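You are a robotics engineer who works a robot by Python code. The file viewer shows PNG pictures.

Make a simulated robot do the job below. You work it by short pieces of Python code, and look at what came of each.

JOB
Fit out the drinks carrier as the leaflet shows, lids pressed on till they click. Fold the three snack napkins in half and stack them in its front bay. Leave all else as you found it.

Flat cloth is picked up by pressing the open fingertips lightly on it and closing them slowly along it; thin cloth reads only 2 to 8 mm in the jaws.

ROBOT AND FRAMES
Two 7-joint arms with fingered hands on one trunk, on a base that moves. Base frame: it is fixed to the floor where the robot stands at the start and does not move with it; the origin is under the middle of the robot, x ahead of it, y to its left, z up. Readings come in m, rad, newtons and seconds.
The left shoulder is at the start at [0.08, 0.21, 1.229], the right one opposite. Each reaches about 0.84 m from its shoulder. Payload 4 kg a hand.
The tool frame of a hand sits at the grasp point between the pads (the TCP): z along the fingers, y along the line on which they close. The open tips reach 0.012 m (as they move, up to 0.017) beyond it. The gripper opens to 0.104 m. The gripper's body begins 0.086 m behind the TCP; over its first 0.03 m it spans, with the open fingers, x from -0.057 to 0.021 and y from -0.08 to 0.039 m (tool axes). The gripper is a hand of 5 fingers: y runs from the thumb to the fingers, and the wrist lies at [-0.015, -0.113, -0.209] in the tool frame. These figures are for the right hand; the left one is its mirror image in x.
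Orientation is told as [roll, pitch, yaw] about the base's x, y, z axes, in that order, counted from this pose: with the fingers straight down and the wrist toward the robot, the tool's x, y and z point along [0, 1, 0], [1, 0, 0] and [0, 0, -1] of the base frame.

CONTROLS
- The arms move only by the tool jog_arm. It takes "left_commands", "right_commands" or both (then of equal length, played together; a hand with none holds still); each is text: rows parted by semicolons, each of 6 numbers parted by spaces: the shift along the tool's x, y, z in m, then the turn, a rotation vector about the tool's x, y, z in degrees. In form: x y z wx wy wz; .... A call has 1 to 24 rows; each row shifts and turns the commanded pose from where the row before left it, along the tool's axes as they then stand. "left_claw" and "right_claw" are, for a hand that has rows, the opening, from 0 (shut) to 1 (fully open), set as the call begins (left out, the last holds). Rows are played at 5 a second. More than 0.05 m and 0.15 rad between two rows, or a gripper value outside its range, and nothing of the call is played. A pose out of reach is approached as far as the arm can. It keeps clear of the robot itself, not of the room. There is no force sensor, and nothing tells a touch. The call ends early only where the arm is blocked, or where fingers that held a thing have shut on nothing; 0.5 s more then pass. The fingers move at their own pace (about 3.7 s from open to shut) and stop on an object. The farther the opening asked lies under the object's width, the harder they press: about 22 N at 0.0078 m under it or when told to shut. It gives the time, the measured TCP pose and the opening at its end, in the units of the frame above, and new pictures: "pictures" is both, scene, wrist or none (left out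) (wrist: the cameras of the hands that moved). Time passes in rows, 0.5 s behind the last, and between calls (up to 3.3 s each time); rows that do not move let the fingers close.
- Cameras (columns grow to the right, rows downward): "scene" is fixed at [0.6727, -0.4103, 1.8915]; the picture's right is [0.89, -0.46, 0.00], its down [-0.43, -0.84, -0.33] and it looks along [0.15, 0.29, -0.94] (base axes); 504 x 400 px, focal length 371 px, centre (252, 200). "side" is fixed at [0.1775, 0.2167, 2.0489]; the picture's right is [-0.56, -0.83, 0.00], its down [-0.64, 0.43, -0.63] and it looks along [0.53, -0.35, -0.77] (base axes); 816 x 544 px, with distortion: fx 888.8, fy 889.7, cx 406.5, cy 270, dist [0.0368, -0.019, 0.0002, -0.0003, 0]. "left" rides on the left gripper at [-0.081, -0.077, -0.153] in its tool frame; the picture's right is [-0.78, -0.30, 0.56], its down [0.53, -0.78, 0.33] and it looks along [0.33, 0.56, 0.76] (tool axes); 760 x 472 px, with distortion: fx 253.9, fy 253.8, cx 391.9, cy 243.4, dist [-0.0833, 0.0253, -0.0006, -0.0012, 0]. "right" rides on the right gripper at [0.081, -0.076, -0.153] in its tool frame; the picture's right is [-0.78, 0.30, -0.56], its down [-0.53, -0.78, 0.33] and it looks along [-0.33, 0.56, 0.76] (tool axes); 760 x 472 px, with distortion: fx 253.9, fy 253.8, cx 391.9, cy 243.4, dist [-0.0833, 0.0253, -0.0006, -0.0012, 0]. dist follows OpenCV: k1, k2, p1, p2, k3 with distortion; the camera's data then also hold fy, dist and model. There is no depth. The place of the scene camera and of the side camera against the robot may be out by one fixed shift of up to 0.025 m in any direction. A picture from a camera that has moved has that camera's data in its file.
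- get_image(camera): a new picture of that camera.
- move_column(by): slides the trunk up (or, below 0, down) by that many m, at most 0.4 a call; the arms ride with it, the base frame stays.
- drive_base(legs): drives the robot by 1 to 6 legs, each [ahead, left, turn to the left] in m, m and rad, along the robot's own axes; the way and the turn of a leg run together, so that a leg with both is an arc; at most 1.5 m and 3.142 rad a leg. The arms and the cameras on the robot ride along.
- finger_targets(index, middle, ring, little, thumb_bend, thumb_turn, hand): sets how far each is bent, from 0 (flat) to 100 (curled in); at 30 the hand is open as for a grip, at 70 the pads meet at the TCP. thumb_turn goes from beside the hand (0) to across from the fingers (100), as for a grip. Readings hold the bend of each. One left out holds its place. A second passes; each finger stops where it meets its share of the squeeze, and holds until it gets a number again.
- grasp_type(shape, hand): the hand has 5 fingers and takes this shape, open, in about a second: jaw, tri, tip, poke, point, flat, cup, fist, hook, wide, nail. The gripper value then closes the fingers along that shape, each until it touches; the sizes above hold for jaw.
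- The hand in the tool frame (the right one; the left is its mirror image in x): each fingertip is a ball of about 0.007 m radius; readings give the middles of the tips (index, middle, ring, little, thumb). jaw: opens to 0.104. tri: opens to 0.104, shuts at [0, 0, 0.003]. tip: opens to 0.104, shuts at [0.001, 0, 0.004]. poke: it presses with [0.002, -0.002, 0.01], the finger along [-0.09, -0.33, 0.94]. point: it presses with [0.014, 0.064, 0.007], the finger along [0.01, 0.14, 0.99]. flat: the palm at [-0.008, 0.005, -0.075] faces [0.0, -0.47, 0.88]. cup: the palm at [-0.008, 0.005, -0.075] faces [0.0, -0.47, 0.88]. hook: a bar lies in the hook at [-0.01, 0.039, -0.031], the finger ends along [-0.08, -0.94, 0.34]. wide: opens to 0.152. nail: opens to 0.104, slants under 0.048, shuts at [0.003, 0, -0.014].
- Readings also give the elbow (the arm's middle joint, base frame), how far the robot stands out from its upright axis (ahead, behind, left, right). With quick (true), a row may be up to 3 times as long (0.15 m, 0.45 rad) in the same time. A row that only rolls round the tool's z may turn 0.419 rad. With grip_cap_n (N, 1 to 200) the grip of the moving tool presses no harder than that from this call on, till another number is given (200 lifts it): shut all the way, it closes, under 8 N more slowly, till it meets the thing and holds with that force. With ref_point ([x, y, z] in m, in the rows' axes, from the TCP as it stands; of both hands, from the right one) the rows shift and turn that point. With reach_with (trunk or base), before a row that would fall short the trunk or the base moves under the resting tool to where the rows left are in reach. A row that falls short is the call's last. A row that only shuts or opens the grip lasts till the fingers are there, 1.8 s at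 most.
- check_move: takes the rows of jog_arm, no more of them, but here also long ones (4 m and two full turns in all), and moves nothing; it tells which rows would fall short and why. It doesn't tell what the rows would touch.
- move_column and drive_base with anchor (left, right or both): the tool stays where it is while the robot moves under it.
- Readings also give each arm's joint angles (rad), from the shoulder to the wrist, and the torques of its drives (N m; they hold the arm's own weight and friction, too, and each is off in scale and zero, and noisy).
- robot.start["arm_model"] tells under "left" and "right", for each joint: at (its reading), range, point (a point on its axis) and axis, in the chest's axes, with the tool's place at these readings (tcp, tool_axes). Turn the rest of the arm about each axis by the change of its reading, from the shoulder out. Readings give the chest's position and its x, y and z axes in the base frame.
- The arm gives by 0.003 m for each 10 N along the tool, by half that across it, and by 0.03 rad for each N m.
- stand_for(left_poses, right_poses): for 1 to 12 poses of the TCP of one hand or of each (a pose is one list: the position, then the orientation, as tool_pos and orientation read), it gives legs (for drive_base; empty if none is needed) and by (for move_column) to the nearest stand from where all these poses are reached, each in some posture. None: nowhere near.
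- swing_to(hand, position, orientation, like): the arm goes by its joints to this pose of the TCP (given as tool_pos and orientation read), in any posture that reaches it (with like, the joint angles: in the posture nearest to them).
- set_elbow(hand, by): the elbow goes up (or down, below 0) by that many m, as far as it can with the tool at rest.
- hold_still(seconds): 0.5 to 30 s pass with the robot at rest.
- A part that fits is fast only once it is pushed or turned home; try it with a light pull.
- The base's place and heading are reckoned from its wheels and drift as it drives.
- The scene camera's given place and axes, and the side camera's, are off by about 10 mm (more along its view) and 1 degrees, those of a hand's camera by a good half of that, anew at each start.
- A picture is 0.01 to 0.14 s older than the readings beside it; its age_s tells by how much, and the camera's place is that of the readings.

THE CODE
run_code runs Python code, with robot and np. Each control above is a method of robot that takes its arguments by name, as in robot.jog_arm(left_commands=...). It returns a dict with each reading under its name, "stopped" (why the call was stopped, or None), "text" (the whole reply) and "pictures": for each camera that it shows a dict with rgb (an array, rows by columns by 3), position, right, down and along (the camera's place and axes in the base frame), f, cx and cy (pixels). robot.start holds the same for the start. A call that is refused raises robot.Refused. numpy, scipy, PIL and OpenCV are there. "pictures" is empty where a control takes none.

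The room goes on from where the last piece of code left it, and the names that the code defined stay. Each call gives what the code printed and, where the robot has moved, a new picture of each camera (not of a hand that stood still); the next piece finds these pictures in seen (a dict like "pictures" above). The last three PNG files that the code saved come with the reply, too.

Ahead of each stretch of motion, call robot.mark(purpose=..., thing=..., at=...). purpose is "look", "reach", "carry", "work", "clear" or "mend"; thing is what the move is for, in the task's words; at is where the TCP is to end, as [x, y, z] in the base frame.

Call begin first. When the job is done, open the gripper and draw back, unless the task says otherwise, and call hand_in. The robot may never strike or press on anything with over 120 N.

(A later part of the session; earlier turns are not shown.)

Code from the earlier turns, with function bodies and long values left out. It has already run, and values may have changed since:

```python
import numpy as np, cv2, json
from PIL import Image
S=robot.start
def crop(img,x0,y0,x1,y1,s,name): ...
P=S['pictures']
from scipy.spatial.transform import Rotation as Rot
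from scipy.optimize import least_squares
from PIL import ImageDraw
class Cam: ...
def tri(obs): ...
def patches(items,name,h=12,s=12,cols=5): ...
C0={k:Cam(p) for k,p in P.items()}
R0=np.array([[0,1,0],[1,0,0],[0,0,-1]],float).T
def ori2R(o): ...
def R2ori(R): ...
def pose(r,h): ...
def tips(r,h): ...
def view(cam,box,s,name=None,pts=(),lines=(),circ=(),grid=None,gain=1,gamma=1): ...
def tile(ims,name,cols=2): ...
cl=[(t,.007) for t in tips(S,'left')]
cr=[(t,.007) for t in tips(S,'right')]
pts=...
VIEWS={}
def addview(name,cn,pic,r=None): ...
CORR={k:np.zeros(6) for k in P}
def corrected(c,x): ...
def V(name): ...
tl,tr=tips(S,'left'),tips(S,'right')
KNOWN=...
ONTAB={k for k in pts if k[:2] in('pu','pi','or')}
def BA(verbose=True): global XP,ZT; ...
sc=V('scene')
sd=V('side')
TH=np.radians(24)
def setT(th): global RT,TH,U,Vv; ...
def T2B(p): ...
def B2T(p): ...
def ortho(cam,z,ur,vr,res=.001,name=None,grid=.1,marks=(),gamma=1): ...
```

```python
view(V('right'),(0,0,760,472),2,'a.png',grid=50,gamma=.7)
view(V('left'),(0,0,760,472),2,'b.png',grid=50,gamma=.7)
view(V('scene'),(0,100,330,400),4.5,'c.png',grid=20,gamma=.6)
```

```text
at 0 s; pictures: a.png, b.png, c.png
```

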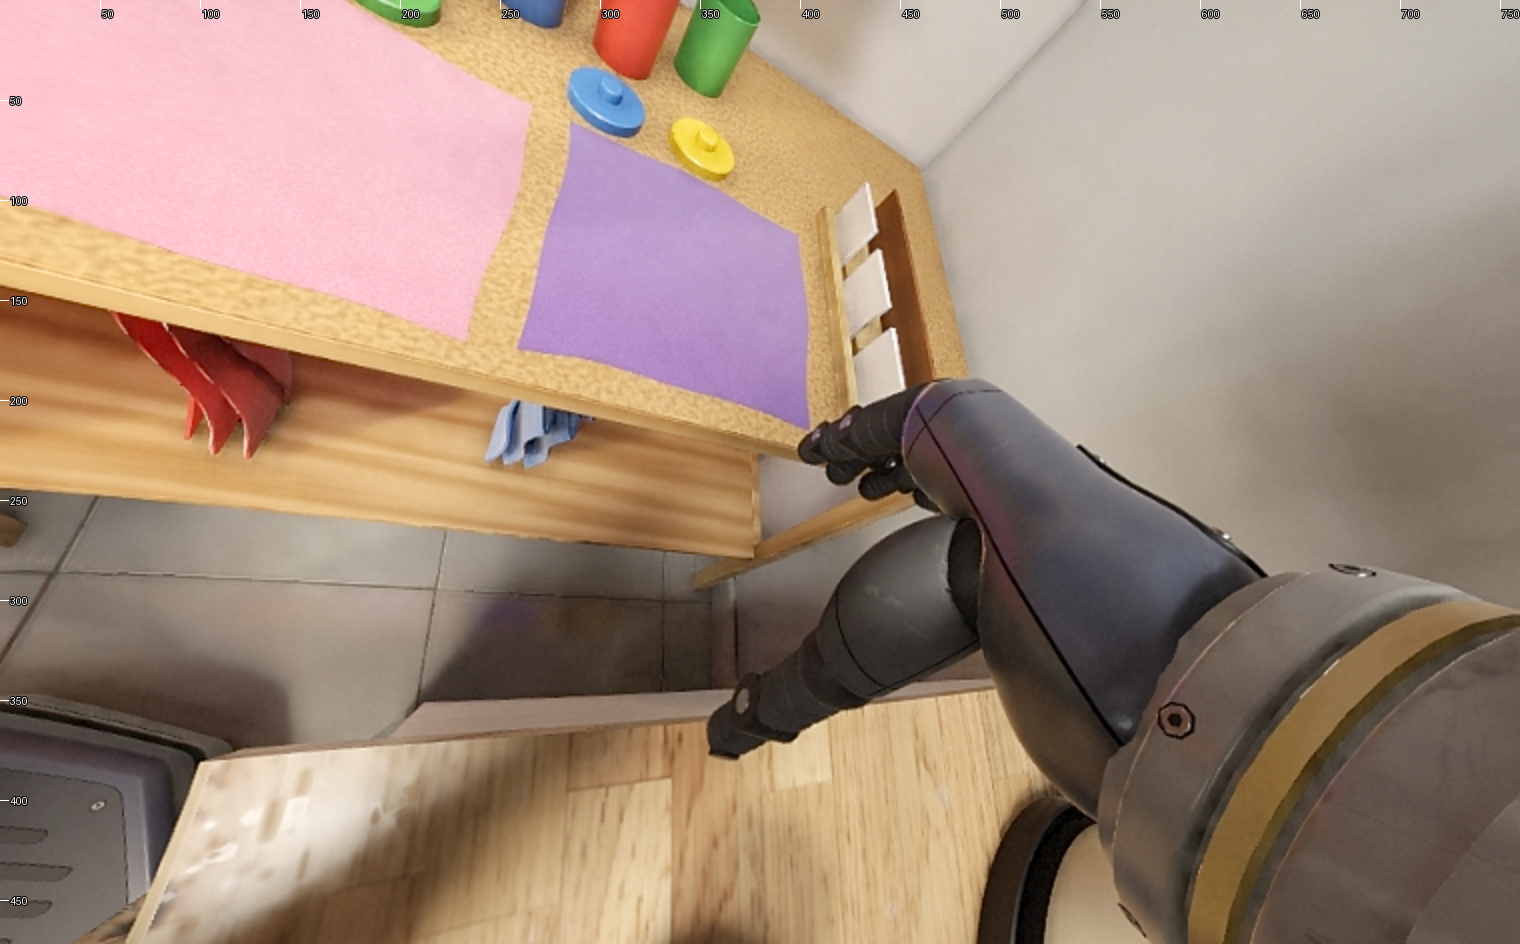

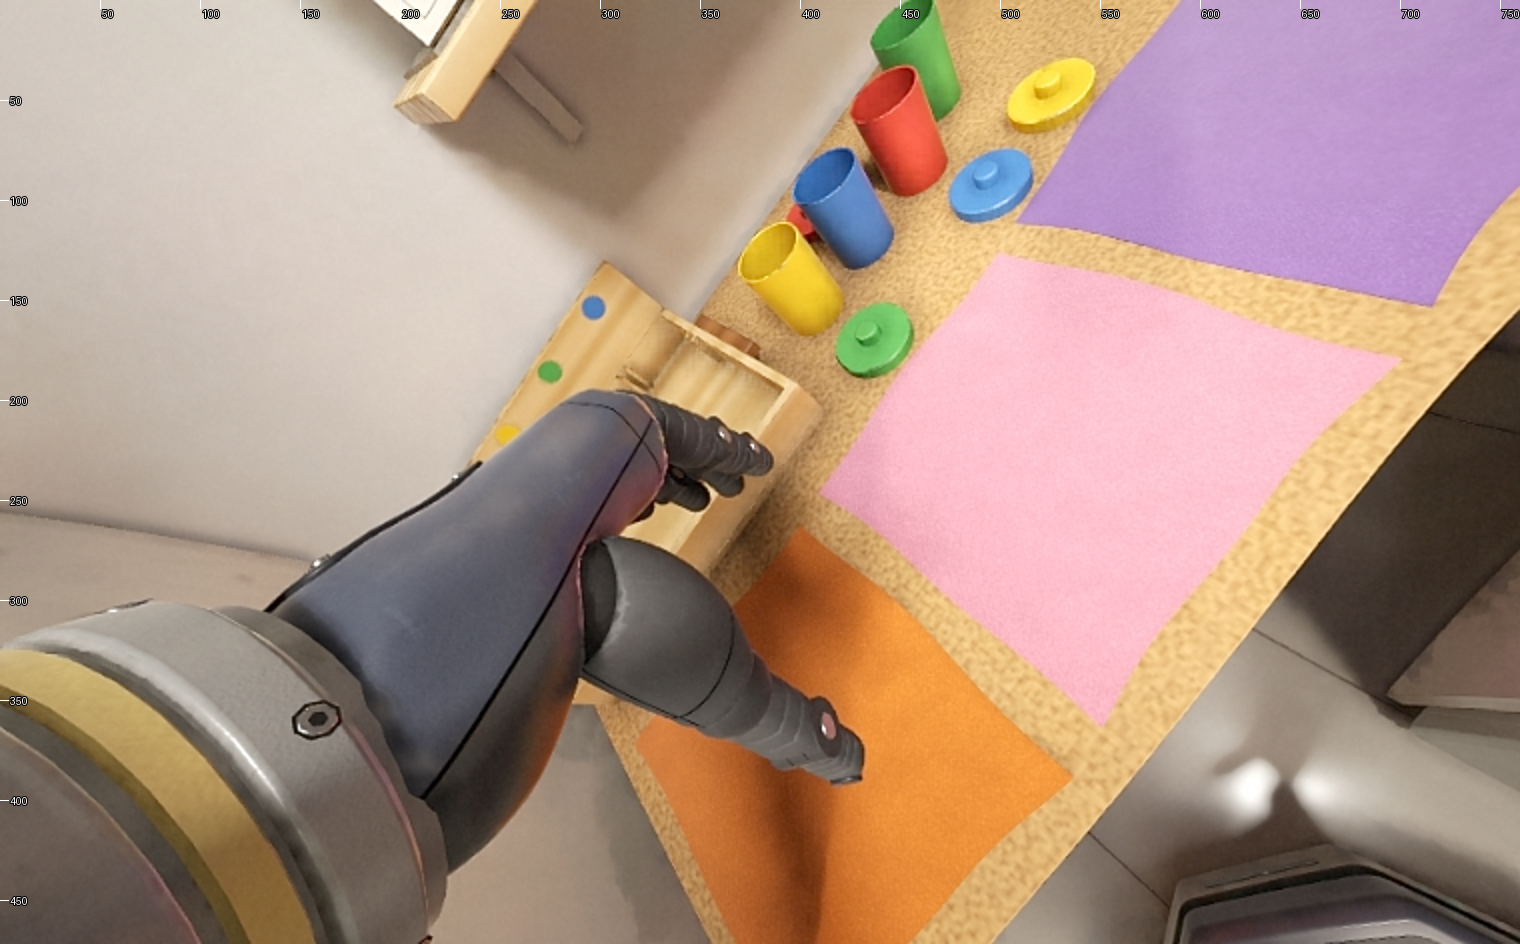

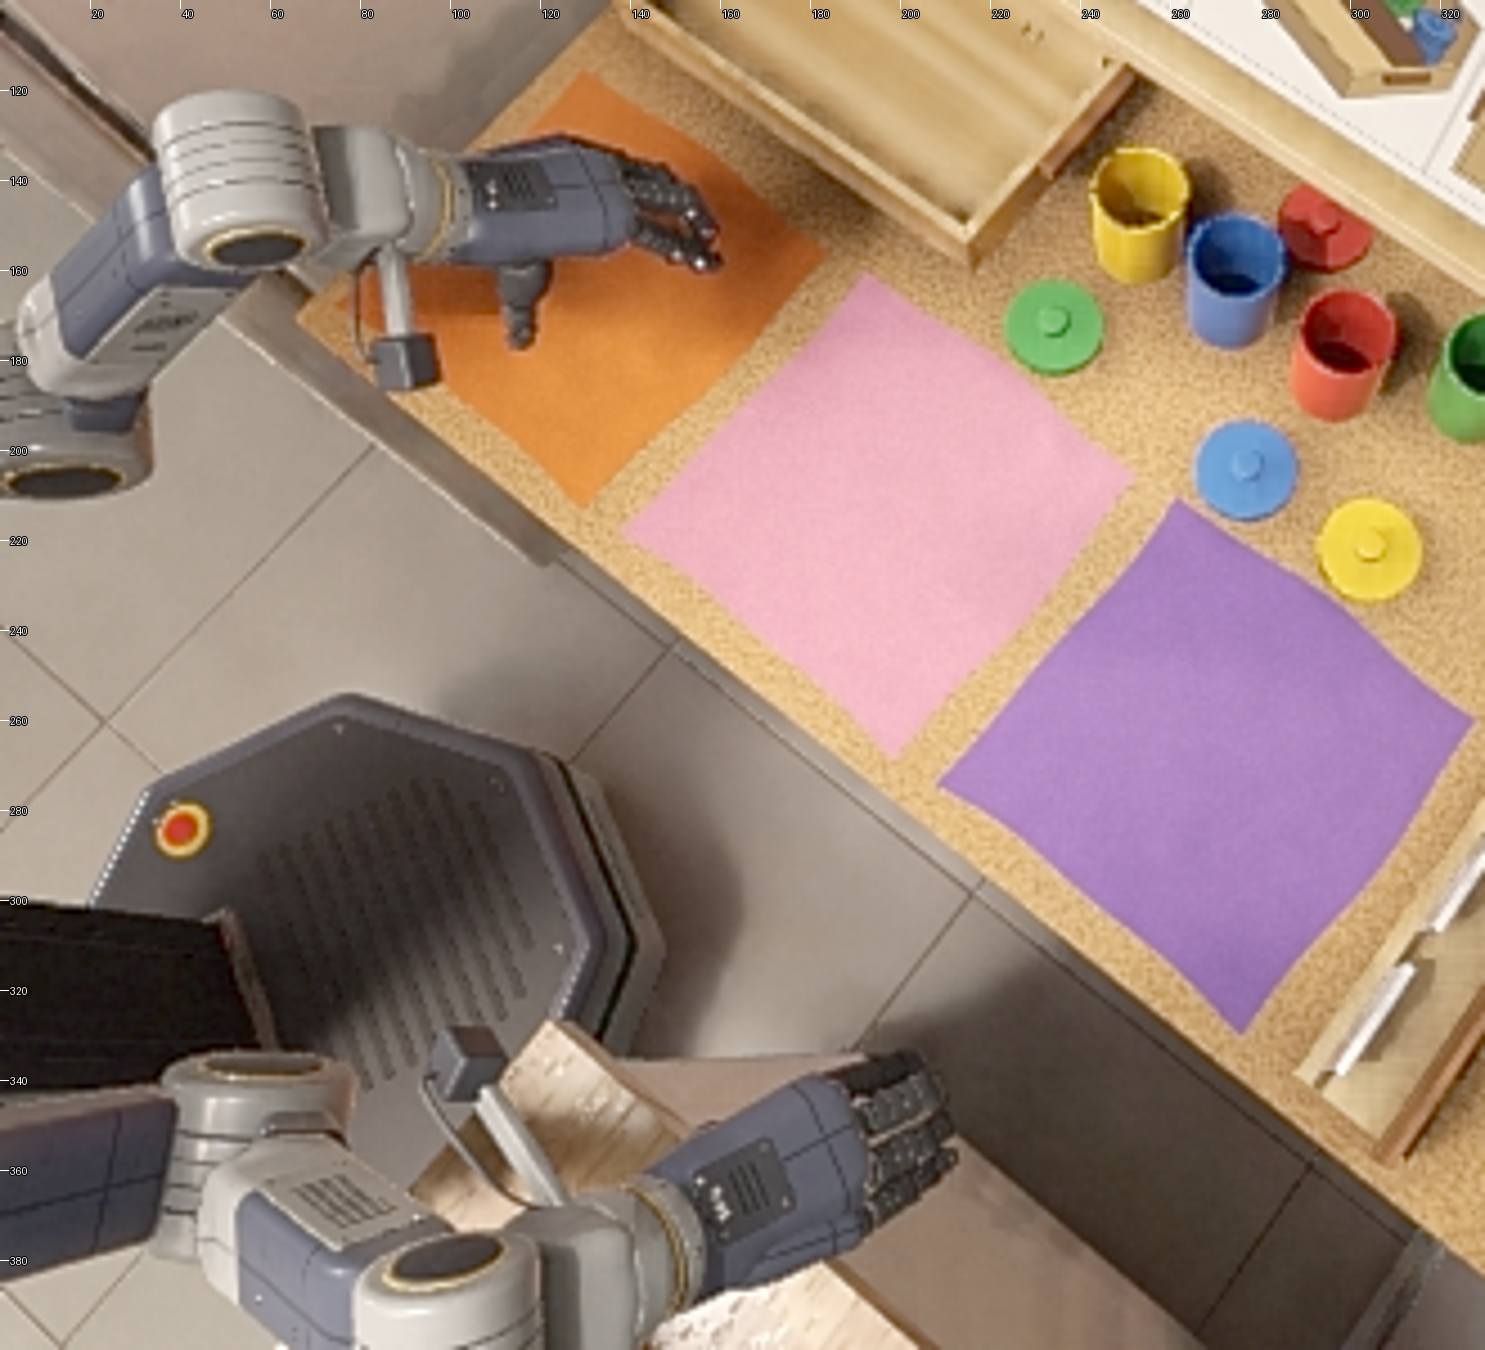

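```python
setT(np.radians(24.85))
def T(**o):
    X,r=tri([(V(c),uv) for c,uv in o.items()]); return np.round(B2T(X),4),r
def Z(c,uv,z): return np.round(B2T(V(c).onz(uv,z)),4)
print('counter top corner',T(scene=(122.7,326.7),right=(100,381)))
print('counter low corner',T(scene=(191.5,333),right=(212,351),left=(695,348)))
print('low shelf right corner',T(side=(564,421.3),right=(376.5,279)))
print('right leg foot',T(side=(550,482),right=(347,291)))
print('left leg foot',Z('right',[(5,273),(13,262)],0))
print('cabinet foot',Z('scene',[(120,225.5),(50,170),(0,130)],0))
print('cabinet edge',Z('scene',[(0,104),(30,133)],0))
for z in(.2,.25,.3,.35): print('base top',z,np.round(V('scene').onz([(77,254),(116,266),(134,309),(32,276)],z),3)[:,:2].tolist())
print('base skirt',np.round(V('scene').onz([(130,272),(148,312)],0.03),3))
print('base estop')
print('shelf corner top',T(side=(166.2,375.8),left=(207,47),scene=(214.3,85.5)))
print('shelf corner bottom',T(side=(167.5,381.5),left=(228,60.5)))
print('shelf right',T(side=(375,151),scene=(381.5,197.5)))
print('leaflet TR', T(scene=(470,52),side=(260,-6)))
print('--- dividers')
print('long far top',T(side=(425.6,235.8),scene=(373.3,259.3),right=(448,95)))
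print('long near top',T(side=(589.6,310),scene=(311.5,357)))
for n,a,b,c in[('s1 far',(422.8,258.6),(354,254.7),(433,91.5)),('s1 near',(458.3,275.3),(337.5,277),(438.5,115.5)),('s2 far',(472.4,282),(334,284),(440,124.5)),('s2 near',(510,298.6),(318.3,306.7),(445.3,152.5)),('s3 far',(524.7,306.7),(313,315),(446,163.5))]:
    print(n,T(side=a,scene=b,right=c))
print('s3 near',T(side=(564,324),scene=(297.8,338.5)))
tile([view(V('side'),(405,225,505,325),7.5,grid=10,gamma=.7),view(V('side'),(505,270,605,370),7.5,grid=10,gamma=.7),view(V('scene'),(280,245,385,365),7,grid=10,gamma=.7),view(V('right'),(395,85,485,205),7,grid=10,gamma=.7)],'a.png')
```

```text
counter top corner (array([ 0.2257, -0.3887,  0.9118]), array([ 0.1,  0.1, -0. , -0. ]))
counter low corner (array([ 0.2236, -0.4266,  0.0191]), array([-0.6,  0.1, -0.2,  0.5, -0.1, -0.7]))
low shelf right corner (array([ 0.4698, -0.9437,  0.2893]), array([-0.2,  0.4,  0.8, -0.1]))
right leg foot (array([ 0.4574, -0.9117,  0.0627]), array([-0.1, -0.6, -0.9,  0.7]))
left leg foot [[0.4592 0.0784 0.    ]
 [0.4908 0.0774 0.    ]]
cabinet foot [[0.4002 0.2232 0.    ]
 [0.3933 0.7589 0.    ]
 [0.3894 1.1806 0.    ]]
cabinet edge [[0.5049 1.3187 0.    ]
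 [0.4824 1.0264 0.    ]]
base top 0.2 [[0.085, 0.253], [0.225, 0.117], [0.228, -0.098], [-0.129, 0.251]]
base top 0.25 [[0.102, 0.233], [0.238, 0.101], [0.241, -0.107], [-0.106, 0.232]]
base top 0.3 [[0.119, 0.213], [0.251, 0.085], [0.254, -0.116], [-0.082, 0.212]]
base top 0.35 [[0.136, 0.194], [0.264, 0.07], [0.266, -0.126], [-0.059, 0.192]]
base skirt [[ 0.233  0.109  0.03 ]
 [ 0.24  -0.11   0.03 ]]
base estop
shelf corner top (array([ 0.8086, -0.2307,  1.1302]), array([-1.5,  0.8,  1.1, -1.4, -1.7, -0. ]))
shelf corner bottom (array([ 0.8118, -0.2331,  1.1118]), array([-0.5,  0.7,  0.3, -0.6]))
shelf right (array([ 0.8079, -0.7091,  1.1344]), array([ 0.3,  0.2,  0.3, -0.5]))
leaflet TR (array([ 0.9781, -0.6768,  1.3783]), array([-5.6, 10.4, -6.4, -8.1]))
--- dividers
long far top (array([ 0.7691, -0.806 ,  0.8716]), array([ 0.1,  0.7,  0.6,  0.1,  0.3, -0.3]))
long near top (array([ 0.4526, -0.8125,  0.8664]), array([-1.6, -0.4, -1.1,  2.2]))
s1 far (array([ 0.7463, -0.7566,  0.8714]), array([-0.4,  0.7,  0.3,  0.4,  0.7, -0.1]))
s1 near (array([ 0.6706, -0.7548,  0.8743]), array([ 1. ,  1.1,  1.5, -0.6, -0.1, -0.8]))
s2 far (array([ 0.6454, -0.7561,  0.8731]), array([-0.1,  0.2,  0.2,  0.3,  0.1, -0.2]))
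s2 near (array([ 0.5721, -0.7562,  0.8746]), array([ 0.2,  0.8,  0.7, -0.1,  0.3, -0.4]))
s3 far (array([ 0.5451, -0.7554,  0.8729]), array([-0.5,  0.3, -0.1, -0.1,  0.7,  0.3]))
s3 near (array([ 0.4727, -0.7575,  0.8743]), array([-0.1, -0. , -0.1,  0.2]))
at 0 s; pictures: a.png
```

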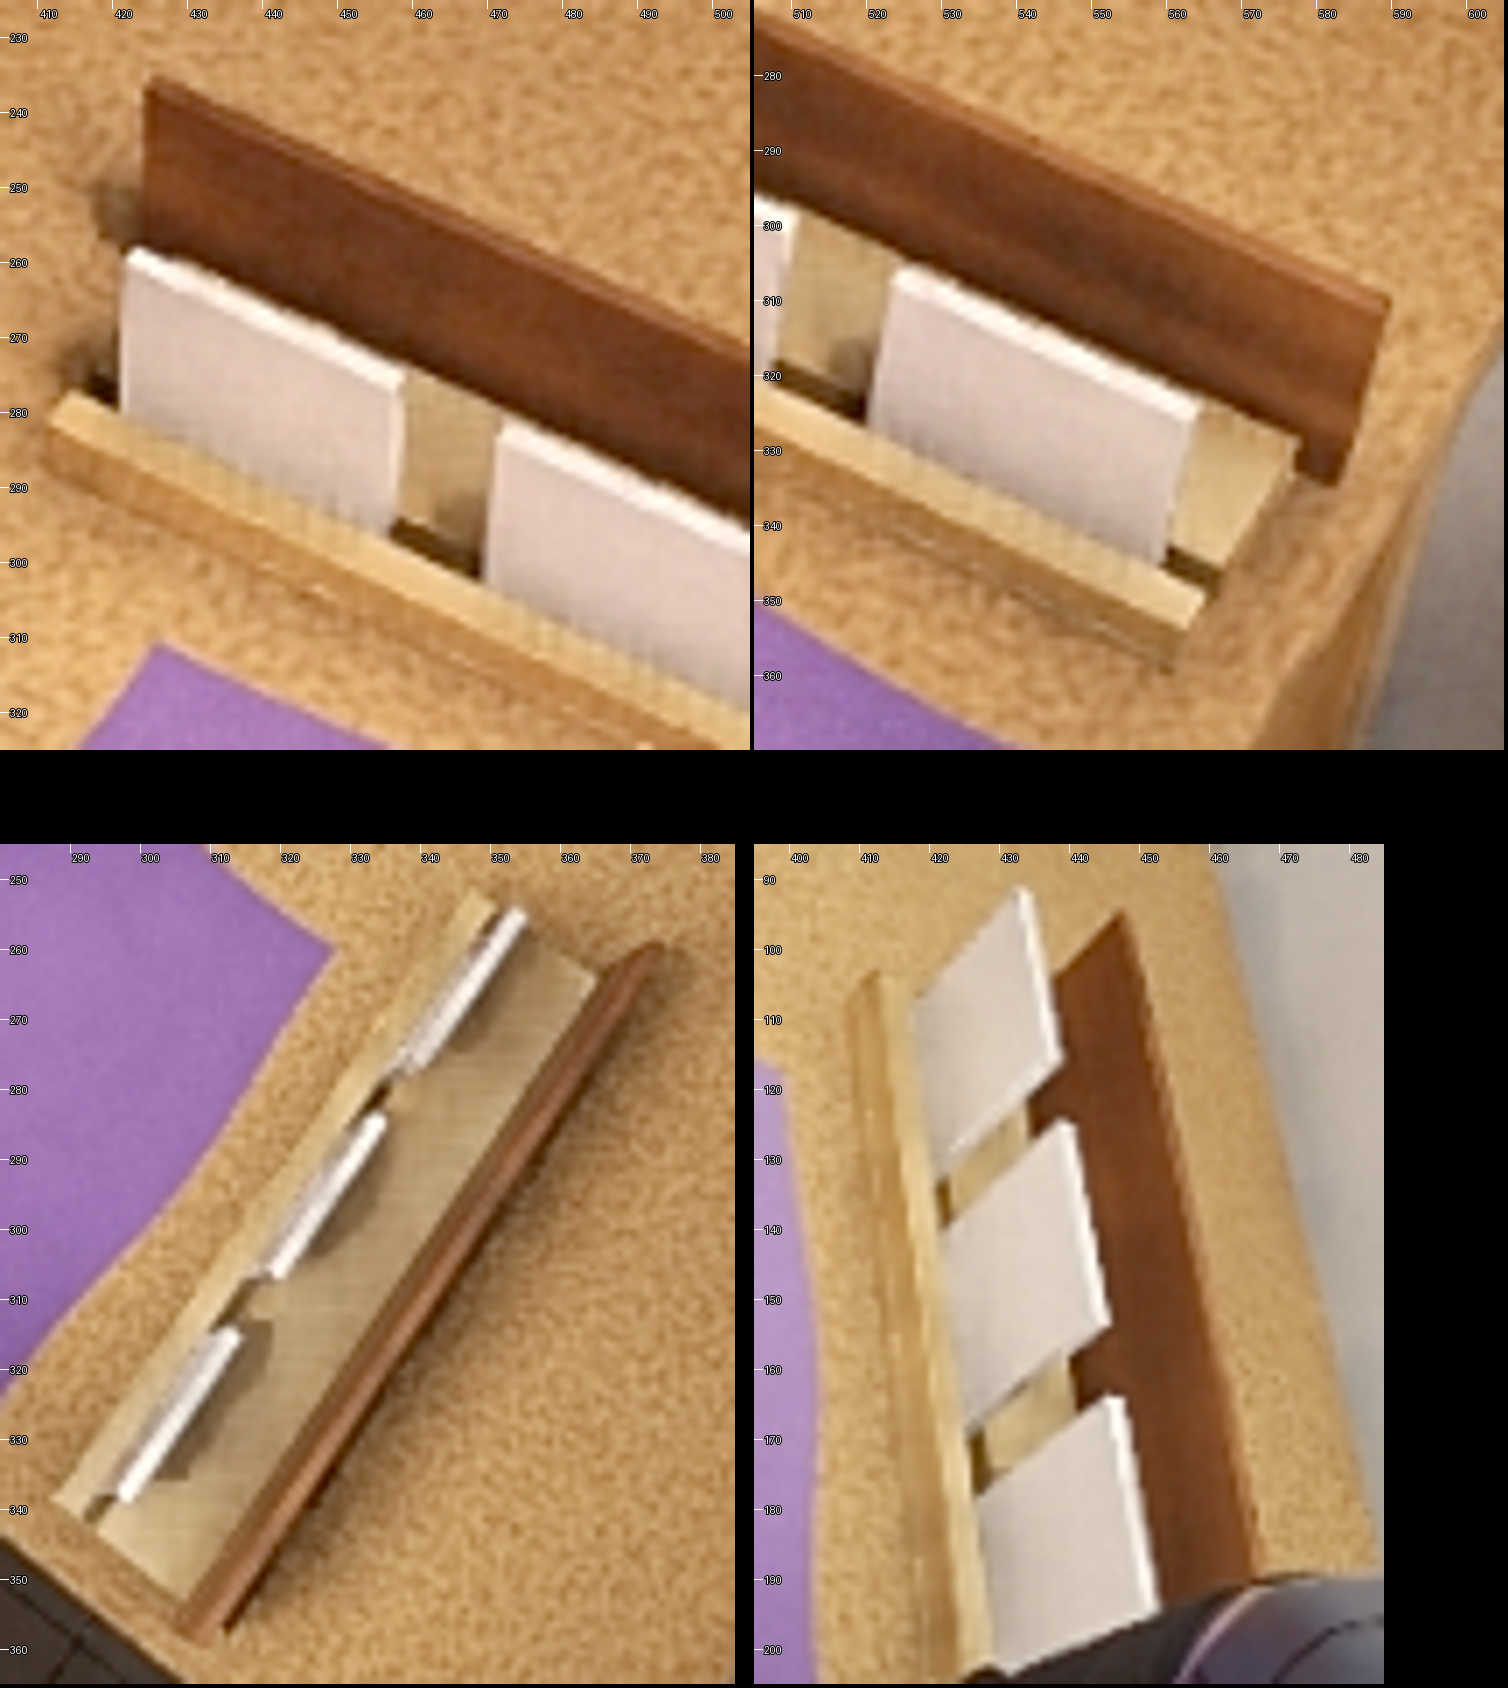

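```python
view(V('side'),(0,370,250,544),6,'a.png',grid=10,gamma=.9)
view(V('scene'),(128,22,268,166),10,'b.png',grid=10,gamma=.8)
view(V('side'),(180,255,400,500),6,'c.png',grid=10,gamma=.8)
```

```text
at 0 s; pictures: a.png, b.png, c.png
```

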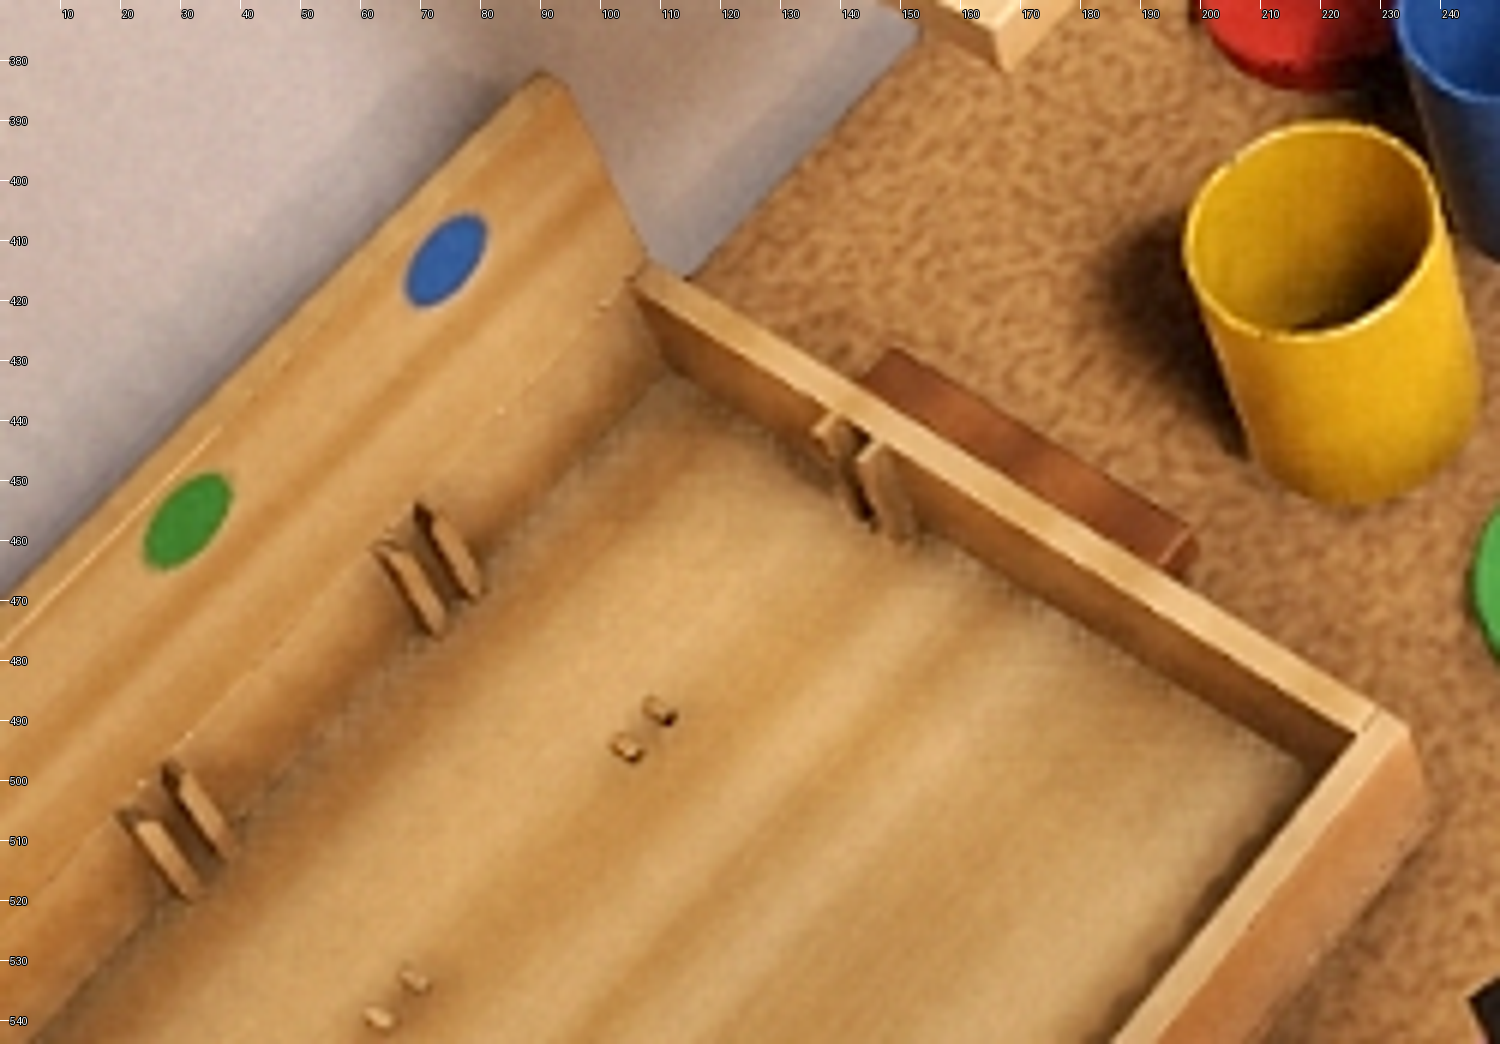

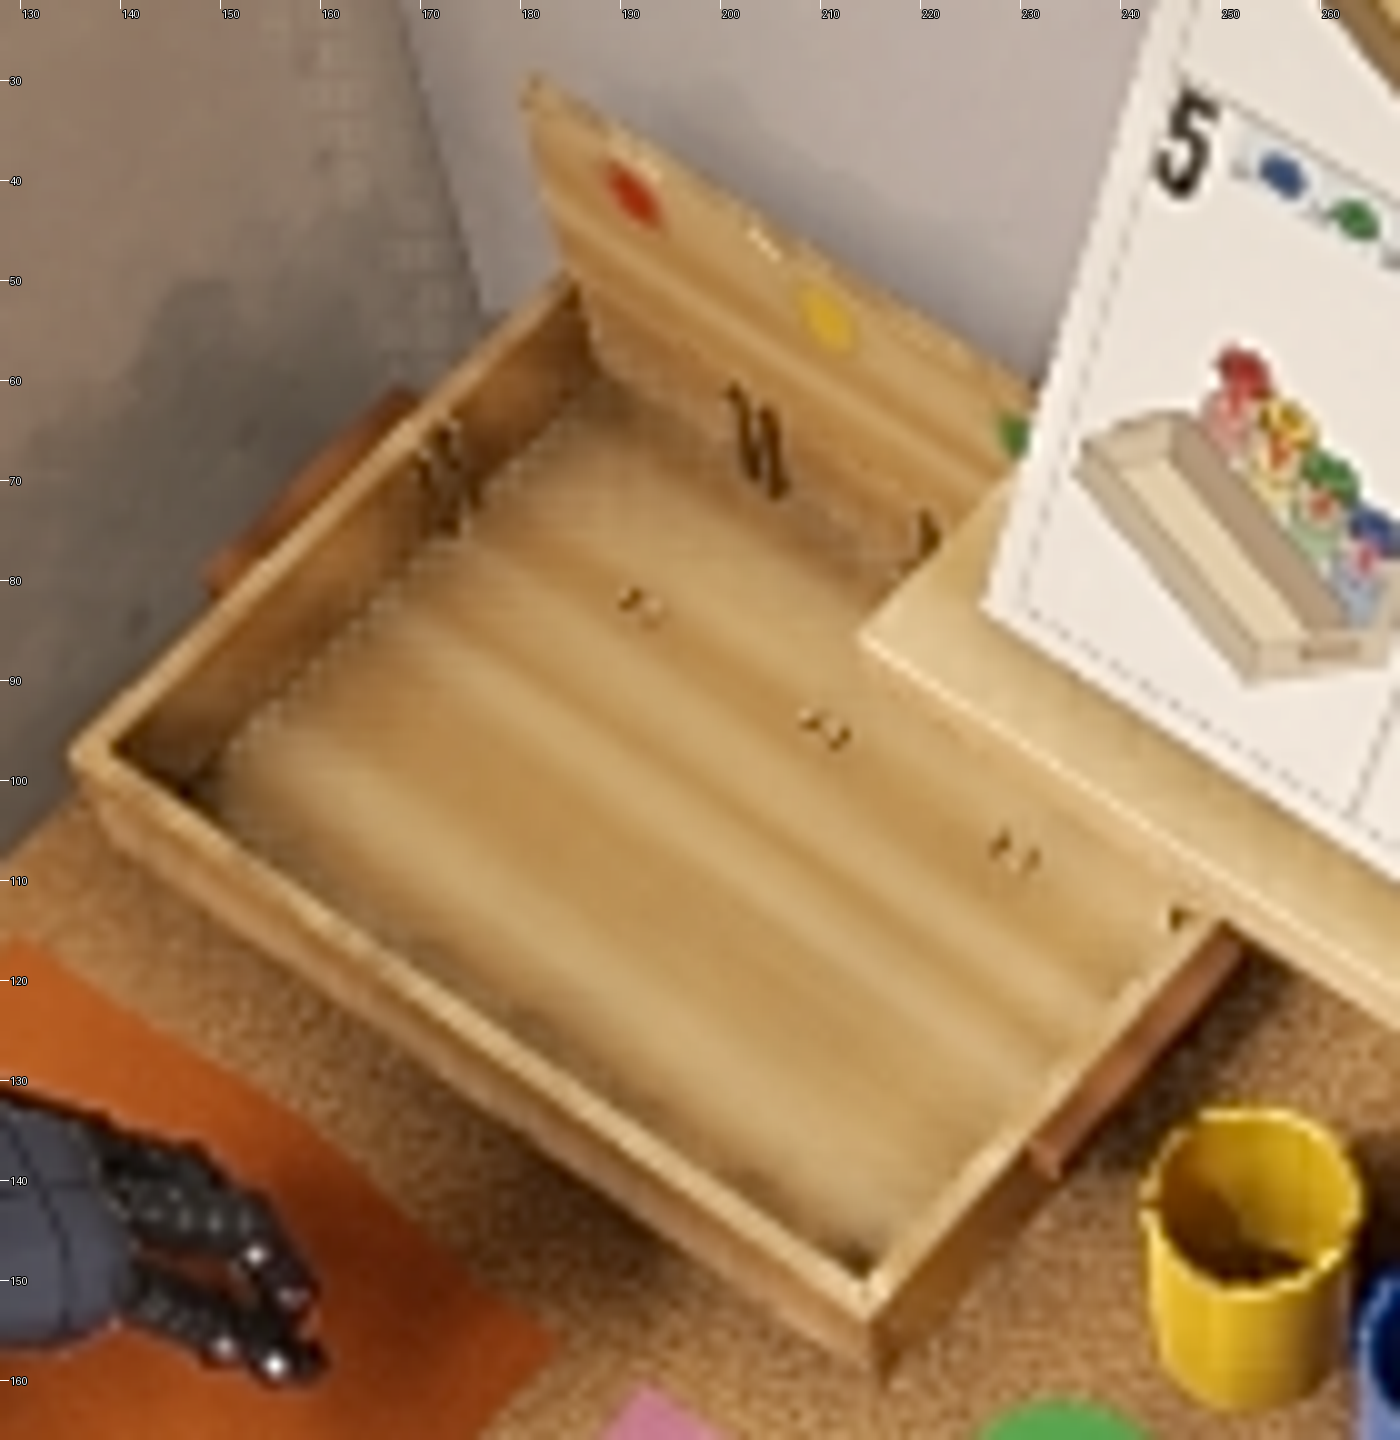

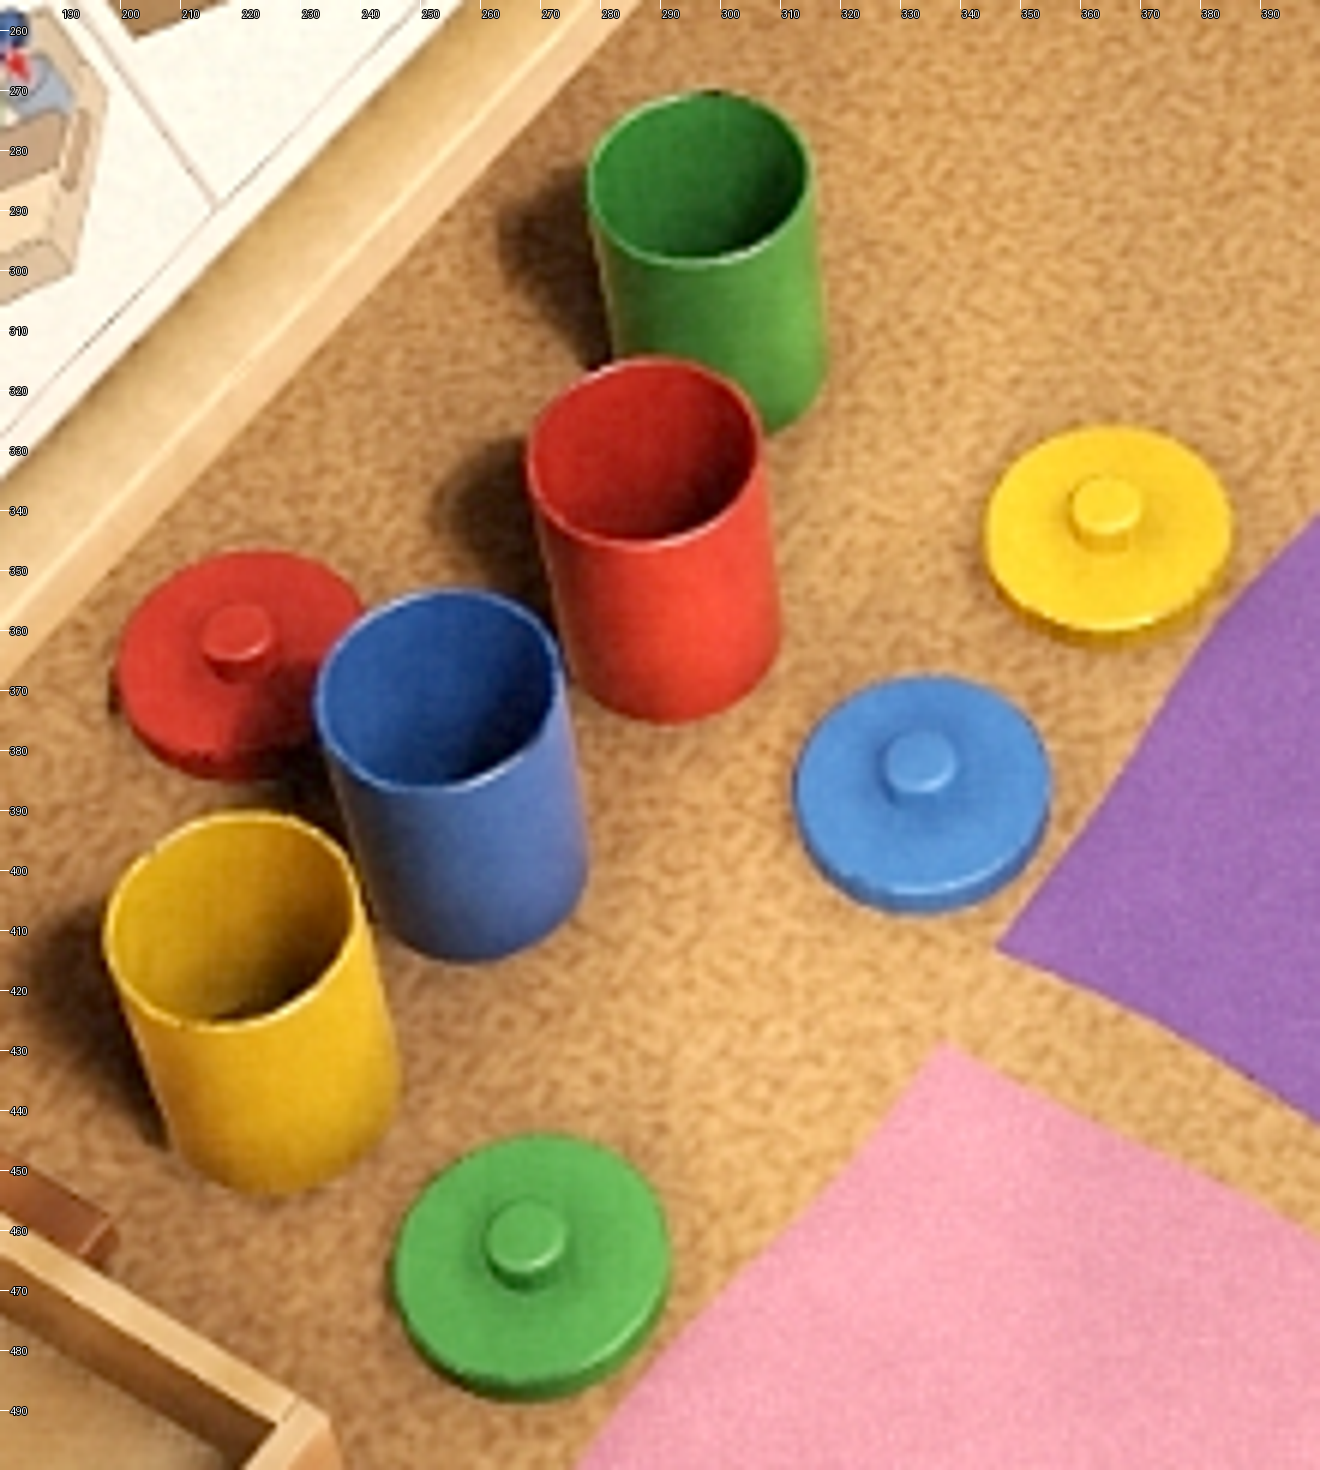

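```python
print('FR outer',T(side=(234.8,491.5),scene=(215.3,154),left=(398.5,191.6)))
print('FR inner',T(side=(226,492.7),scene=(214.5,149.5),left=(391.7,193)))
print('BR inner',T(side=(105.5,418.3),left=(331.7,157)))
zt=.85
print('FL outer',Z('scene',[(134.8,97.3)],zt),'FL inner',Z('scene',[(138.8,96.8)],zt),'BL inner',Z('scene',[(185.5,50)],zt))
print('right wall inner edge',Z('side',[(105.5,418.3),(226,492.7)],zt),'outer',Z('side',[(108,413),(229.5,487.7)],zt))
print('front outer',Z('side',[(234.8,491.5),(193,544)],zt),Z('side',[(185.5,544)],zt))
print('nub3',T(side=(107.2,491.3),scene=(229.5,107.2)),'nub2',T(side=(66,536.5),scene=(210.5,95)),'nub1',Z('scene',(192,82.8),.81))
print('nub3 both',Z('side',[(109.5,487.8),(104.2,494.3)],.81))
print('floor corner',Z('side',[(111.5,431)],.807))
print('side guides top',Z('side',[(135.3,442),(139,438.3),(143,447.3),(146.5,443.8)],.848))
print('side guides bottom',Z('side',[(143,457.5),(149,461)],.807))
print('back guides bottom',Z('side',[(72.5,476),(78.5,470.3),(31,520.3),(37.5,513.7)],.807))
print('dots',Z('scene',[(191.3,41.5),(210.7,53.7)],.916))
print('left guide',Z('scene',[(171.5,75),(174.5,72)],.807))
cupobs={'Y':dict(side=(218.7,408),scene=(253.2,141.5),left=(384,125.8)),'B':dict(side=(252.8,369.8),scene=(274.5,156),left=(411.7,87.7)),'R':dict(side=(287.2,330),scene=(299,172.3),left=(442,47.3)),'G':dict(side=(296.5,284.3),scene=(331.7,178),left=(452,12))}
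for k,o in cupobs.items(): print(k,T(**o))
print('kR',T(side=(219.7,360.2),scene=(294.7,148.3)))
for k in 'GBY': print(k,B2T(XP['k'+k]))
c=V('side')
def diam(uv1,uv2,z): a=c.onz([uv1,uv2],z); return np.linalg.norm(a[0]-a[1])
print('cup d',diam((197.3,410),(240,406),.89),'lid d',diam((245.3,467),(291.3,464.5),.81),'knob',diam((261,461.5),(274.3,460.5),.82))
```

```text
FR outer (array([ 0.7586, -0.2428,  0.85  ]), array([-0.1, -0.5, -0.4, -0.2,  0.3,  0.3]))
FR inner (array([ 0.7671, -0.234 ,  0.8529]), array([ 0. , -0.6, -0.2,  0.3, -0.1,  0.6]))
BR inner (array([ 1.0087, -0.2357,  0.8455]), array([ 0.2, -0.4, -0.2,  0.7]))
FL outer [[0.7573 0.0991 0.85  ]] FL inner [[0.7668 0.0899 0.85  ]] BL inner [[1.0047 0.0917 0.85  ]]
right wall inner edge [[ 1.0055 -0.2337  0.85  ]
 [ 0.7678 -0.2341  0.85  ]] outer [[ 1.0089 -0.2426  0.85  ]
 [ 0.7684 -0.243   0.85  ]]
front outer [[ 0.758  -0.2423  0.85  ]
 [ 0.7577 -0.1494  0.85  ]] [[ 0.7667 -0.1439  0.85  ]]
nub3 (array([ 0.939 , -0.1546,  0.8092]), array([ 0.2,  0.2,  0.3, -0.5])) nub2 (array([ 0.9394, -0.0714,  0.8087]), array([ 0.4,  0.3,  0.5, -0.9])) nub1 [[0.9342 0.0099 0.81  ]]
nub3 both [[ 0.9401 -0.1604  0.81  ]
 [ 0.9394 -0.1485  0.81  ]]
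floor corner [[ 1.0082 -0.2346  0.807 ]]
side guides top [[ 0.939  -0.2275  0.848 ]
 [ 0.9386 -0.2352  0.848 ]
 [ 0.9229 -0.2269  0.848 ]
 [ 0.9225 -0.2341  0.848 ]]
side guides bottom [[ 0.9338 -0.2257  0.807 ]
 [ 0.9217 -0.2261  0.807 ]]
back guides bottom [[ 1.0036 -0.1461  0.807 ]
 [ 1.0028 -0.1578  0.807 ]
 [ 1.0032 -0.0629  0.807 ]
 [ 1.0028 -0.0752  0.807 ]]
dots [[ 1.0057  0.0521  0.916 ]
 [ 1.0065 -0.0301  0.916 ]]
left guide [[0.9166 0.0905 0.807 ]
 [0.9326 0.0905 0.807 ]]
Y (array([ 0.8493, -0.3253,  0.8865]), array([ 0. ,  0.2,  0.3,  0.4, -0.3, -0.1]))
B (array([ 0.8475, -0.4069,  0.888 ]), array([ 0.1,  0.1,  0.3,  0.9, -0.6,  0. ]))
R (array([ 0.8477, -0.4971,  0.8875]), array([ 0. ,  0.4,  0.5,  1.4, -1. , -0.2]))
G (array([ 0.8922, -0.5834,  0.886 ]), array([ 0.1,  0.5,  0.5,  1.3, -1. , -0.2]))
kR (array([ 0.9403, -0.4233,  0.8218]), array([ 0.2,  0.1,  0.2, -0.4]))
G [ 0.75954927 -0.31810752  0.81939318]
B [ 0.75523266 -0.48890716  0.82034378]
Y [ 0.75870506 -0.58749329  0.82205913]
cup d 0.06398522432386014 lid d 0.07073088624853448 knob 0.020350069191489434
at 0 s; pictures: none, as the robot has not moved
```

```python
def TB(**o):
    X,r=tri([(V(c),uv) for c,uv in o.items()]); return np.round(X,4),r
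print(TB(scene=(130,272),left=(589,440)),TB(scene=(148,312),left=(665,422.5),right=(65,350)))
print(TB(scene=(116,266),left=(590,455)),TB(scene=(134,309),left=(680,436)))
tile([view(V('left'),(570,392,760,472),7,grid=10,gamma=.6),view(V('right'),(0,332,190,472),7,grid=10,gamma=.6)],'a.png',cols=1)
AM=S['arm_model']
def rodr(a,t):
    K=np.array([[0,-a[2],a[1]],[a[2],0,-a[0]],[-a[1],a[0],0]]); return np.eye(3)+np.sin(t)*K+(1-np.cos(t))*K@K
ARM={}
for h in AM:
    m=AM[h]; ax=np.array(m['axis']); ax/=np.linalg.norm(ax,axis=1,keepdims=True)
    Rt=np.array(m['tool_axes']).T; a,_,b=np.linalg.svd(Rt)
    ARM[h]=dict(at=np.array(m['at']),rng=np.array(m['range']),pt=np.array(m['point']),ax=ax,tcp=np.array(m['tcp']),Rt=a@b)
def fk(h,q,ch):
    m=ARM[h]; R=ch[1].copy(); t=ch[0].copy(); ps=[];ax=[]
    for i in range(7):
        p=R@m['pt'][i]+t; a=R@m['ax'][i]; ps.append(p); ax.append(a)
        Ri=rodr(a,q[i]-m['at'][i]); R=Ri@R; t=Ri@(t-p)+p
    return R@m['tcp']+t,R@m['Rt'],np.array(ps),np.array(ax)
def chest(r): return np.array(r['chest position'],float),np.array(r['chest axes'],float).T
for h in ARM:
    p,R,ps,ax=fk(h,np.array(S[h+'_joint angles']),chest(S)); print(p,S[h+'_tool_pos'],ps[3],S[h+'_elbow'],R.T@(ps[5]-p),R.T@(ps[6]-p),R.T@ax[6])
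    print(np.linalg.norm(ps[3]-ps[1]),np.linalg.norm(ps[5]-ps[3]))
```

```text
(array([0.251 , 0.0997, 0.0595]), array([ 2.2, -0.8,  0.2,  1.1])) (array([ 0.2988, -0.0674,  0.3069]), array([ -8.8, -19.1,   0.8,   5.9,   7.9,   1.3]))
(array([0.2556, 0.1066, 0.2155]), array([ 5.9, -1.7,  0.3,  2.7])) (array([ 0.2418, -0.0936,  0.155 ]), array([ 5.5, -1.8,  0.2,  2.3]))
[0.57007261 0.09743443 0.99221625] [0.5731, 0.0968, 0.9911] [0.25679177 0.18036112 0.98732476] [0.257, 0.18, 0.987] [ 0.01502986 -0.11338113 -0.20925295] [ 0.015045   -0.07129838 -0.15338796] [-1.65923925e-05 -6.01794892e-01 -7.98660197e-01]
0.3006911049158734 0.3006720318252278
[ 0.48244408 -0.37998424  0.97756566] [0.4852, -0.3799, 0.9759] [ 0.22088835 -0.25342451  0.96666465] [0.2209, -0.253, 0.967] [-0.01500311 -0.11350292 -0.20928662] [-0.01502607 -0.07132546 -0.15339328] [-2.96523530e-05  6.01842417e-01  7.98624383e-01]
0.30061500540660513 0.30069539326016176
at 0 s; pictures: a.png
```

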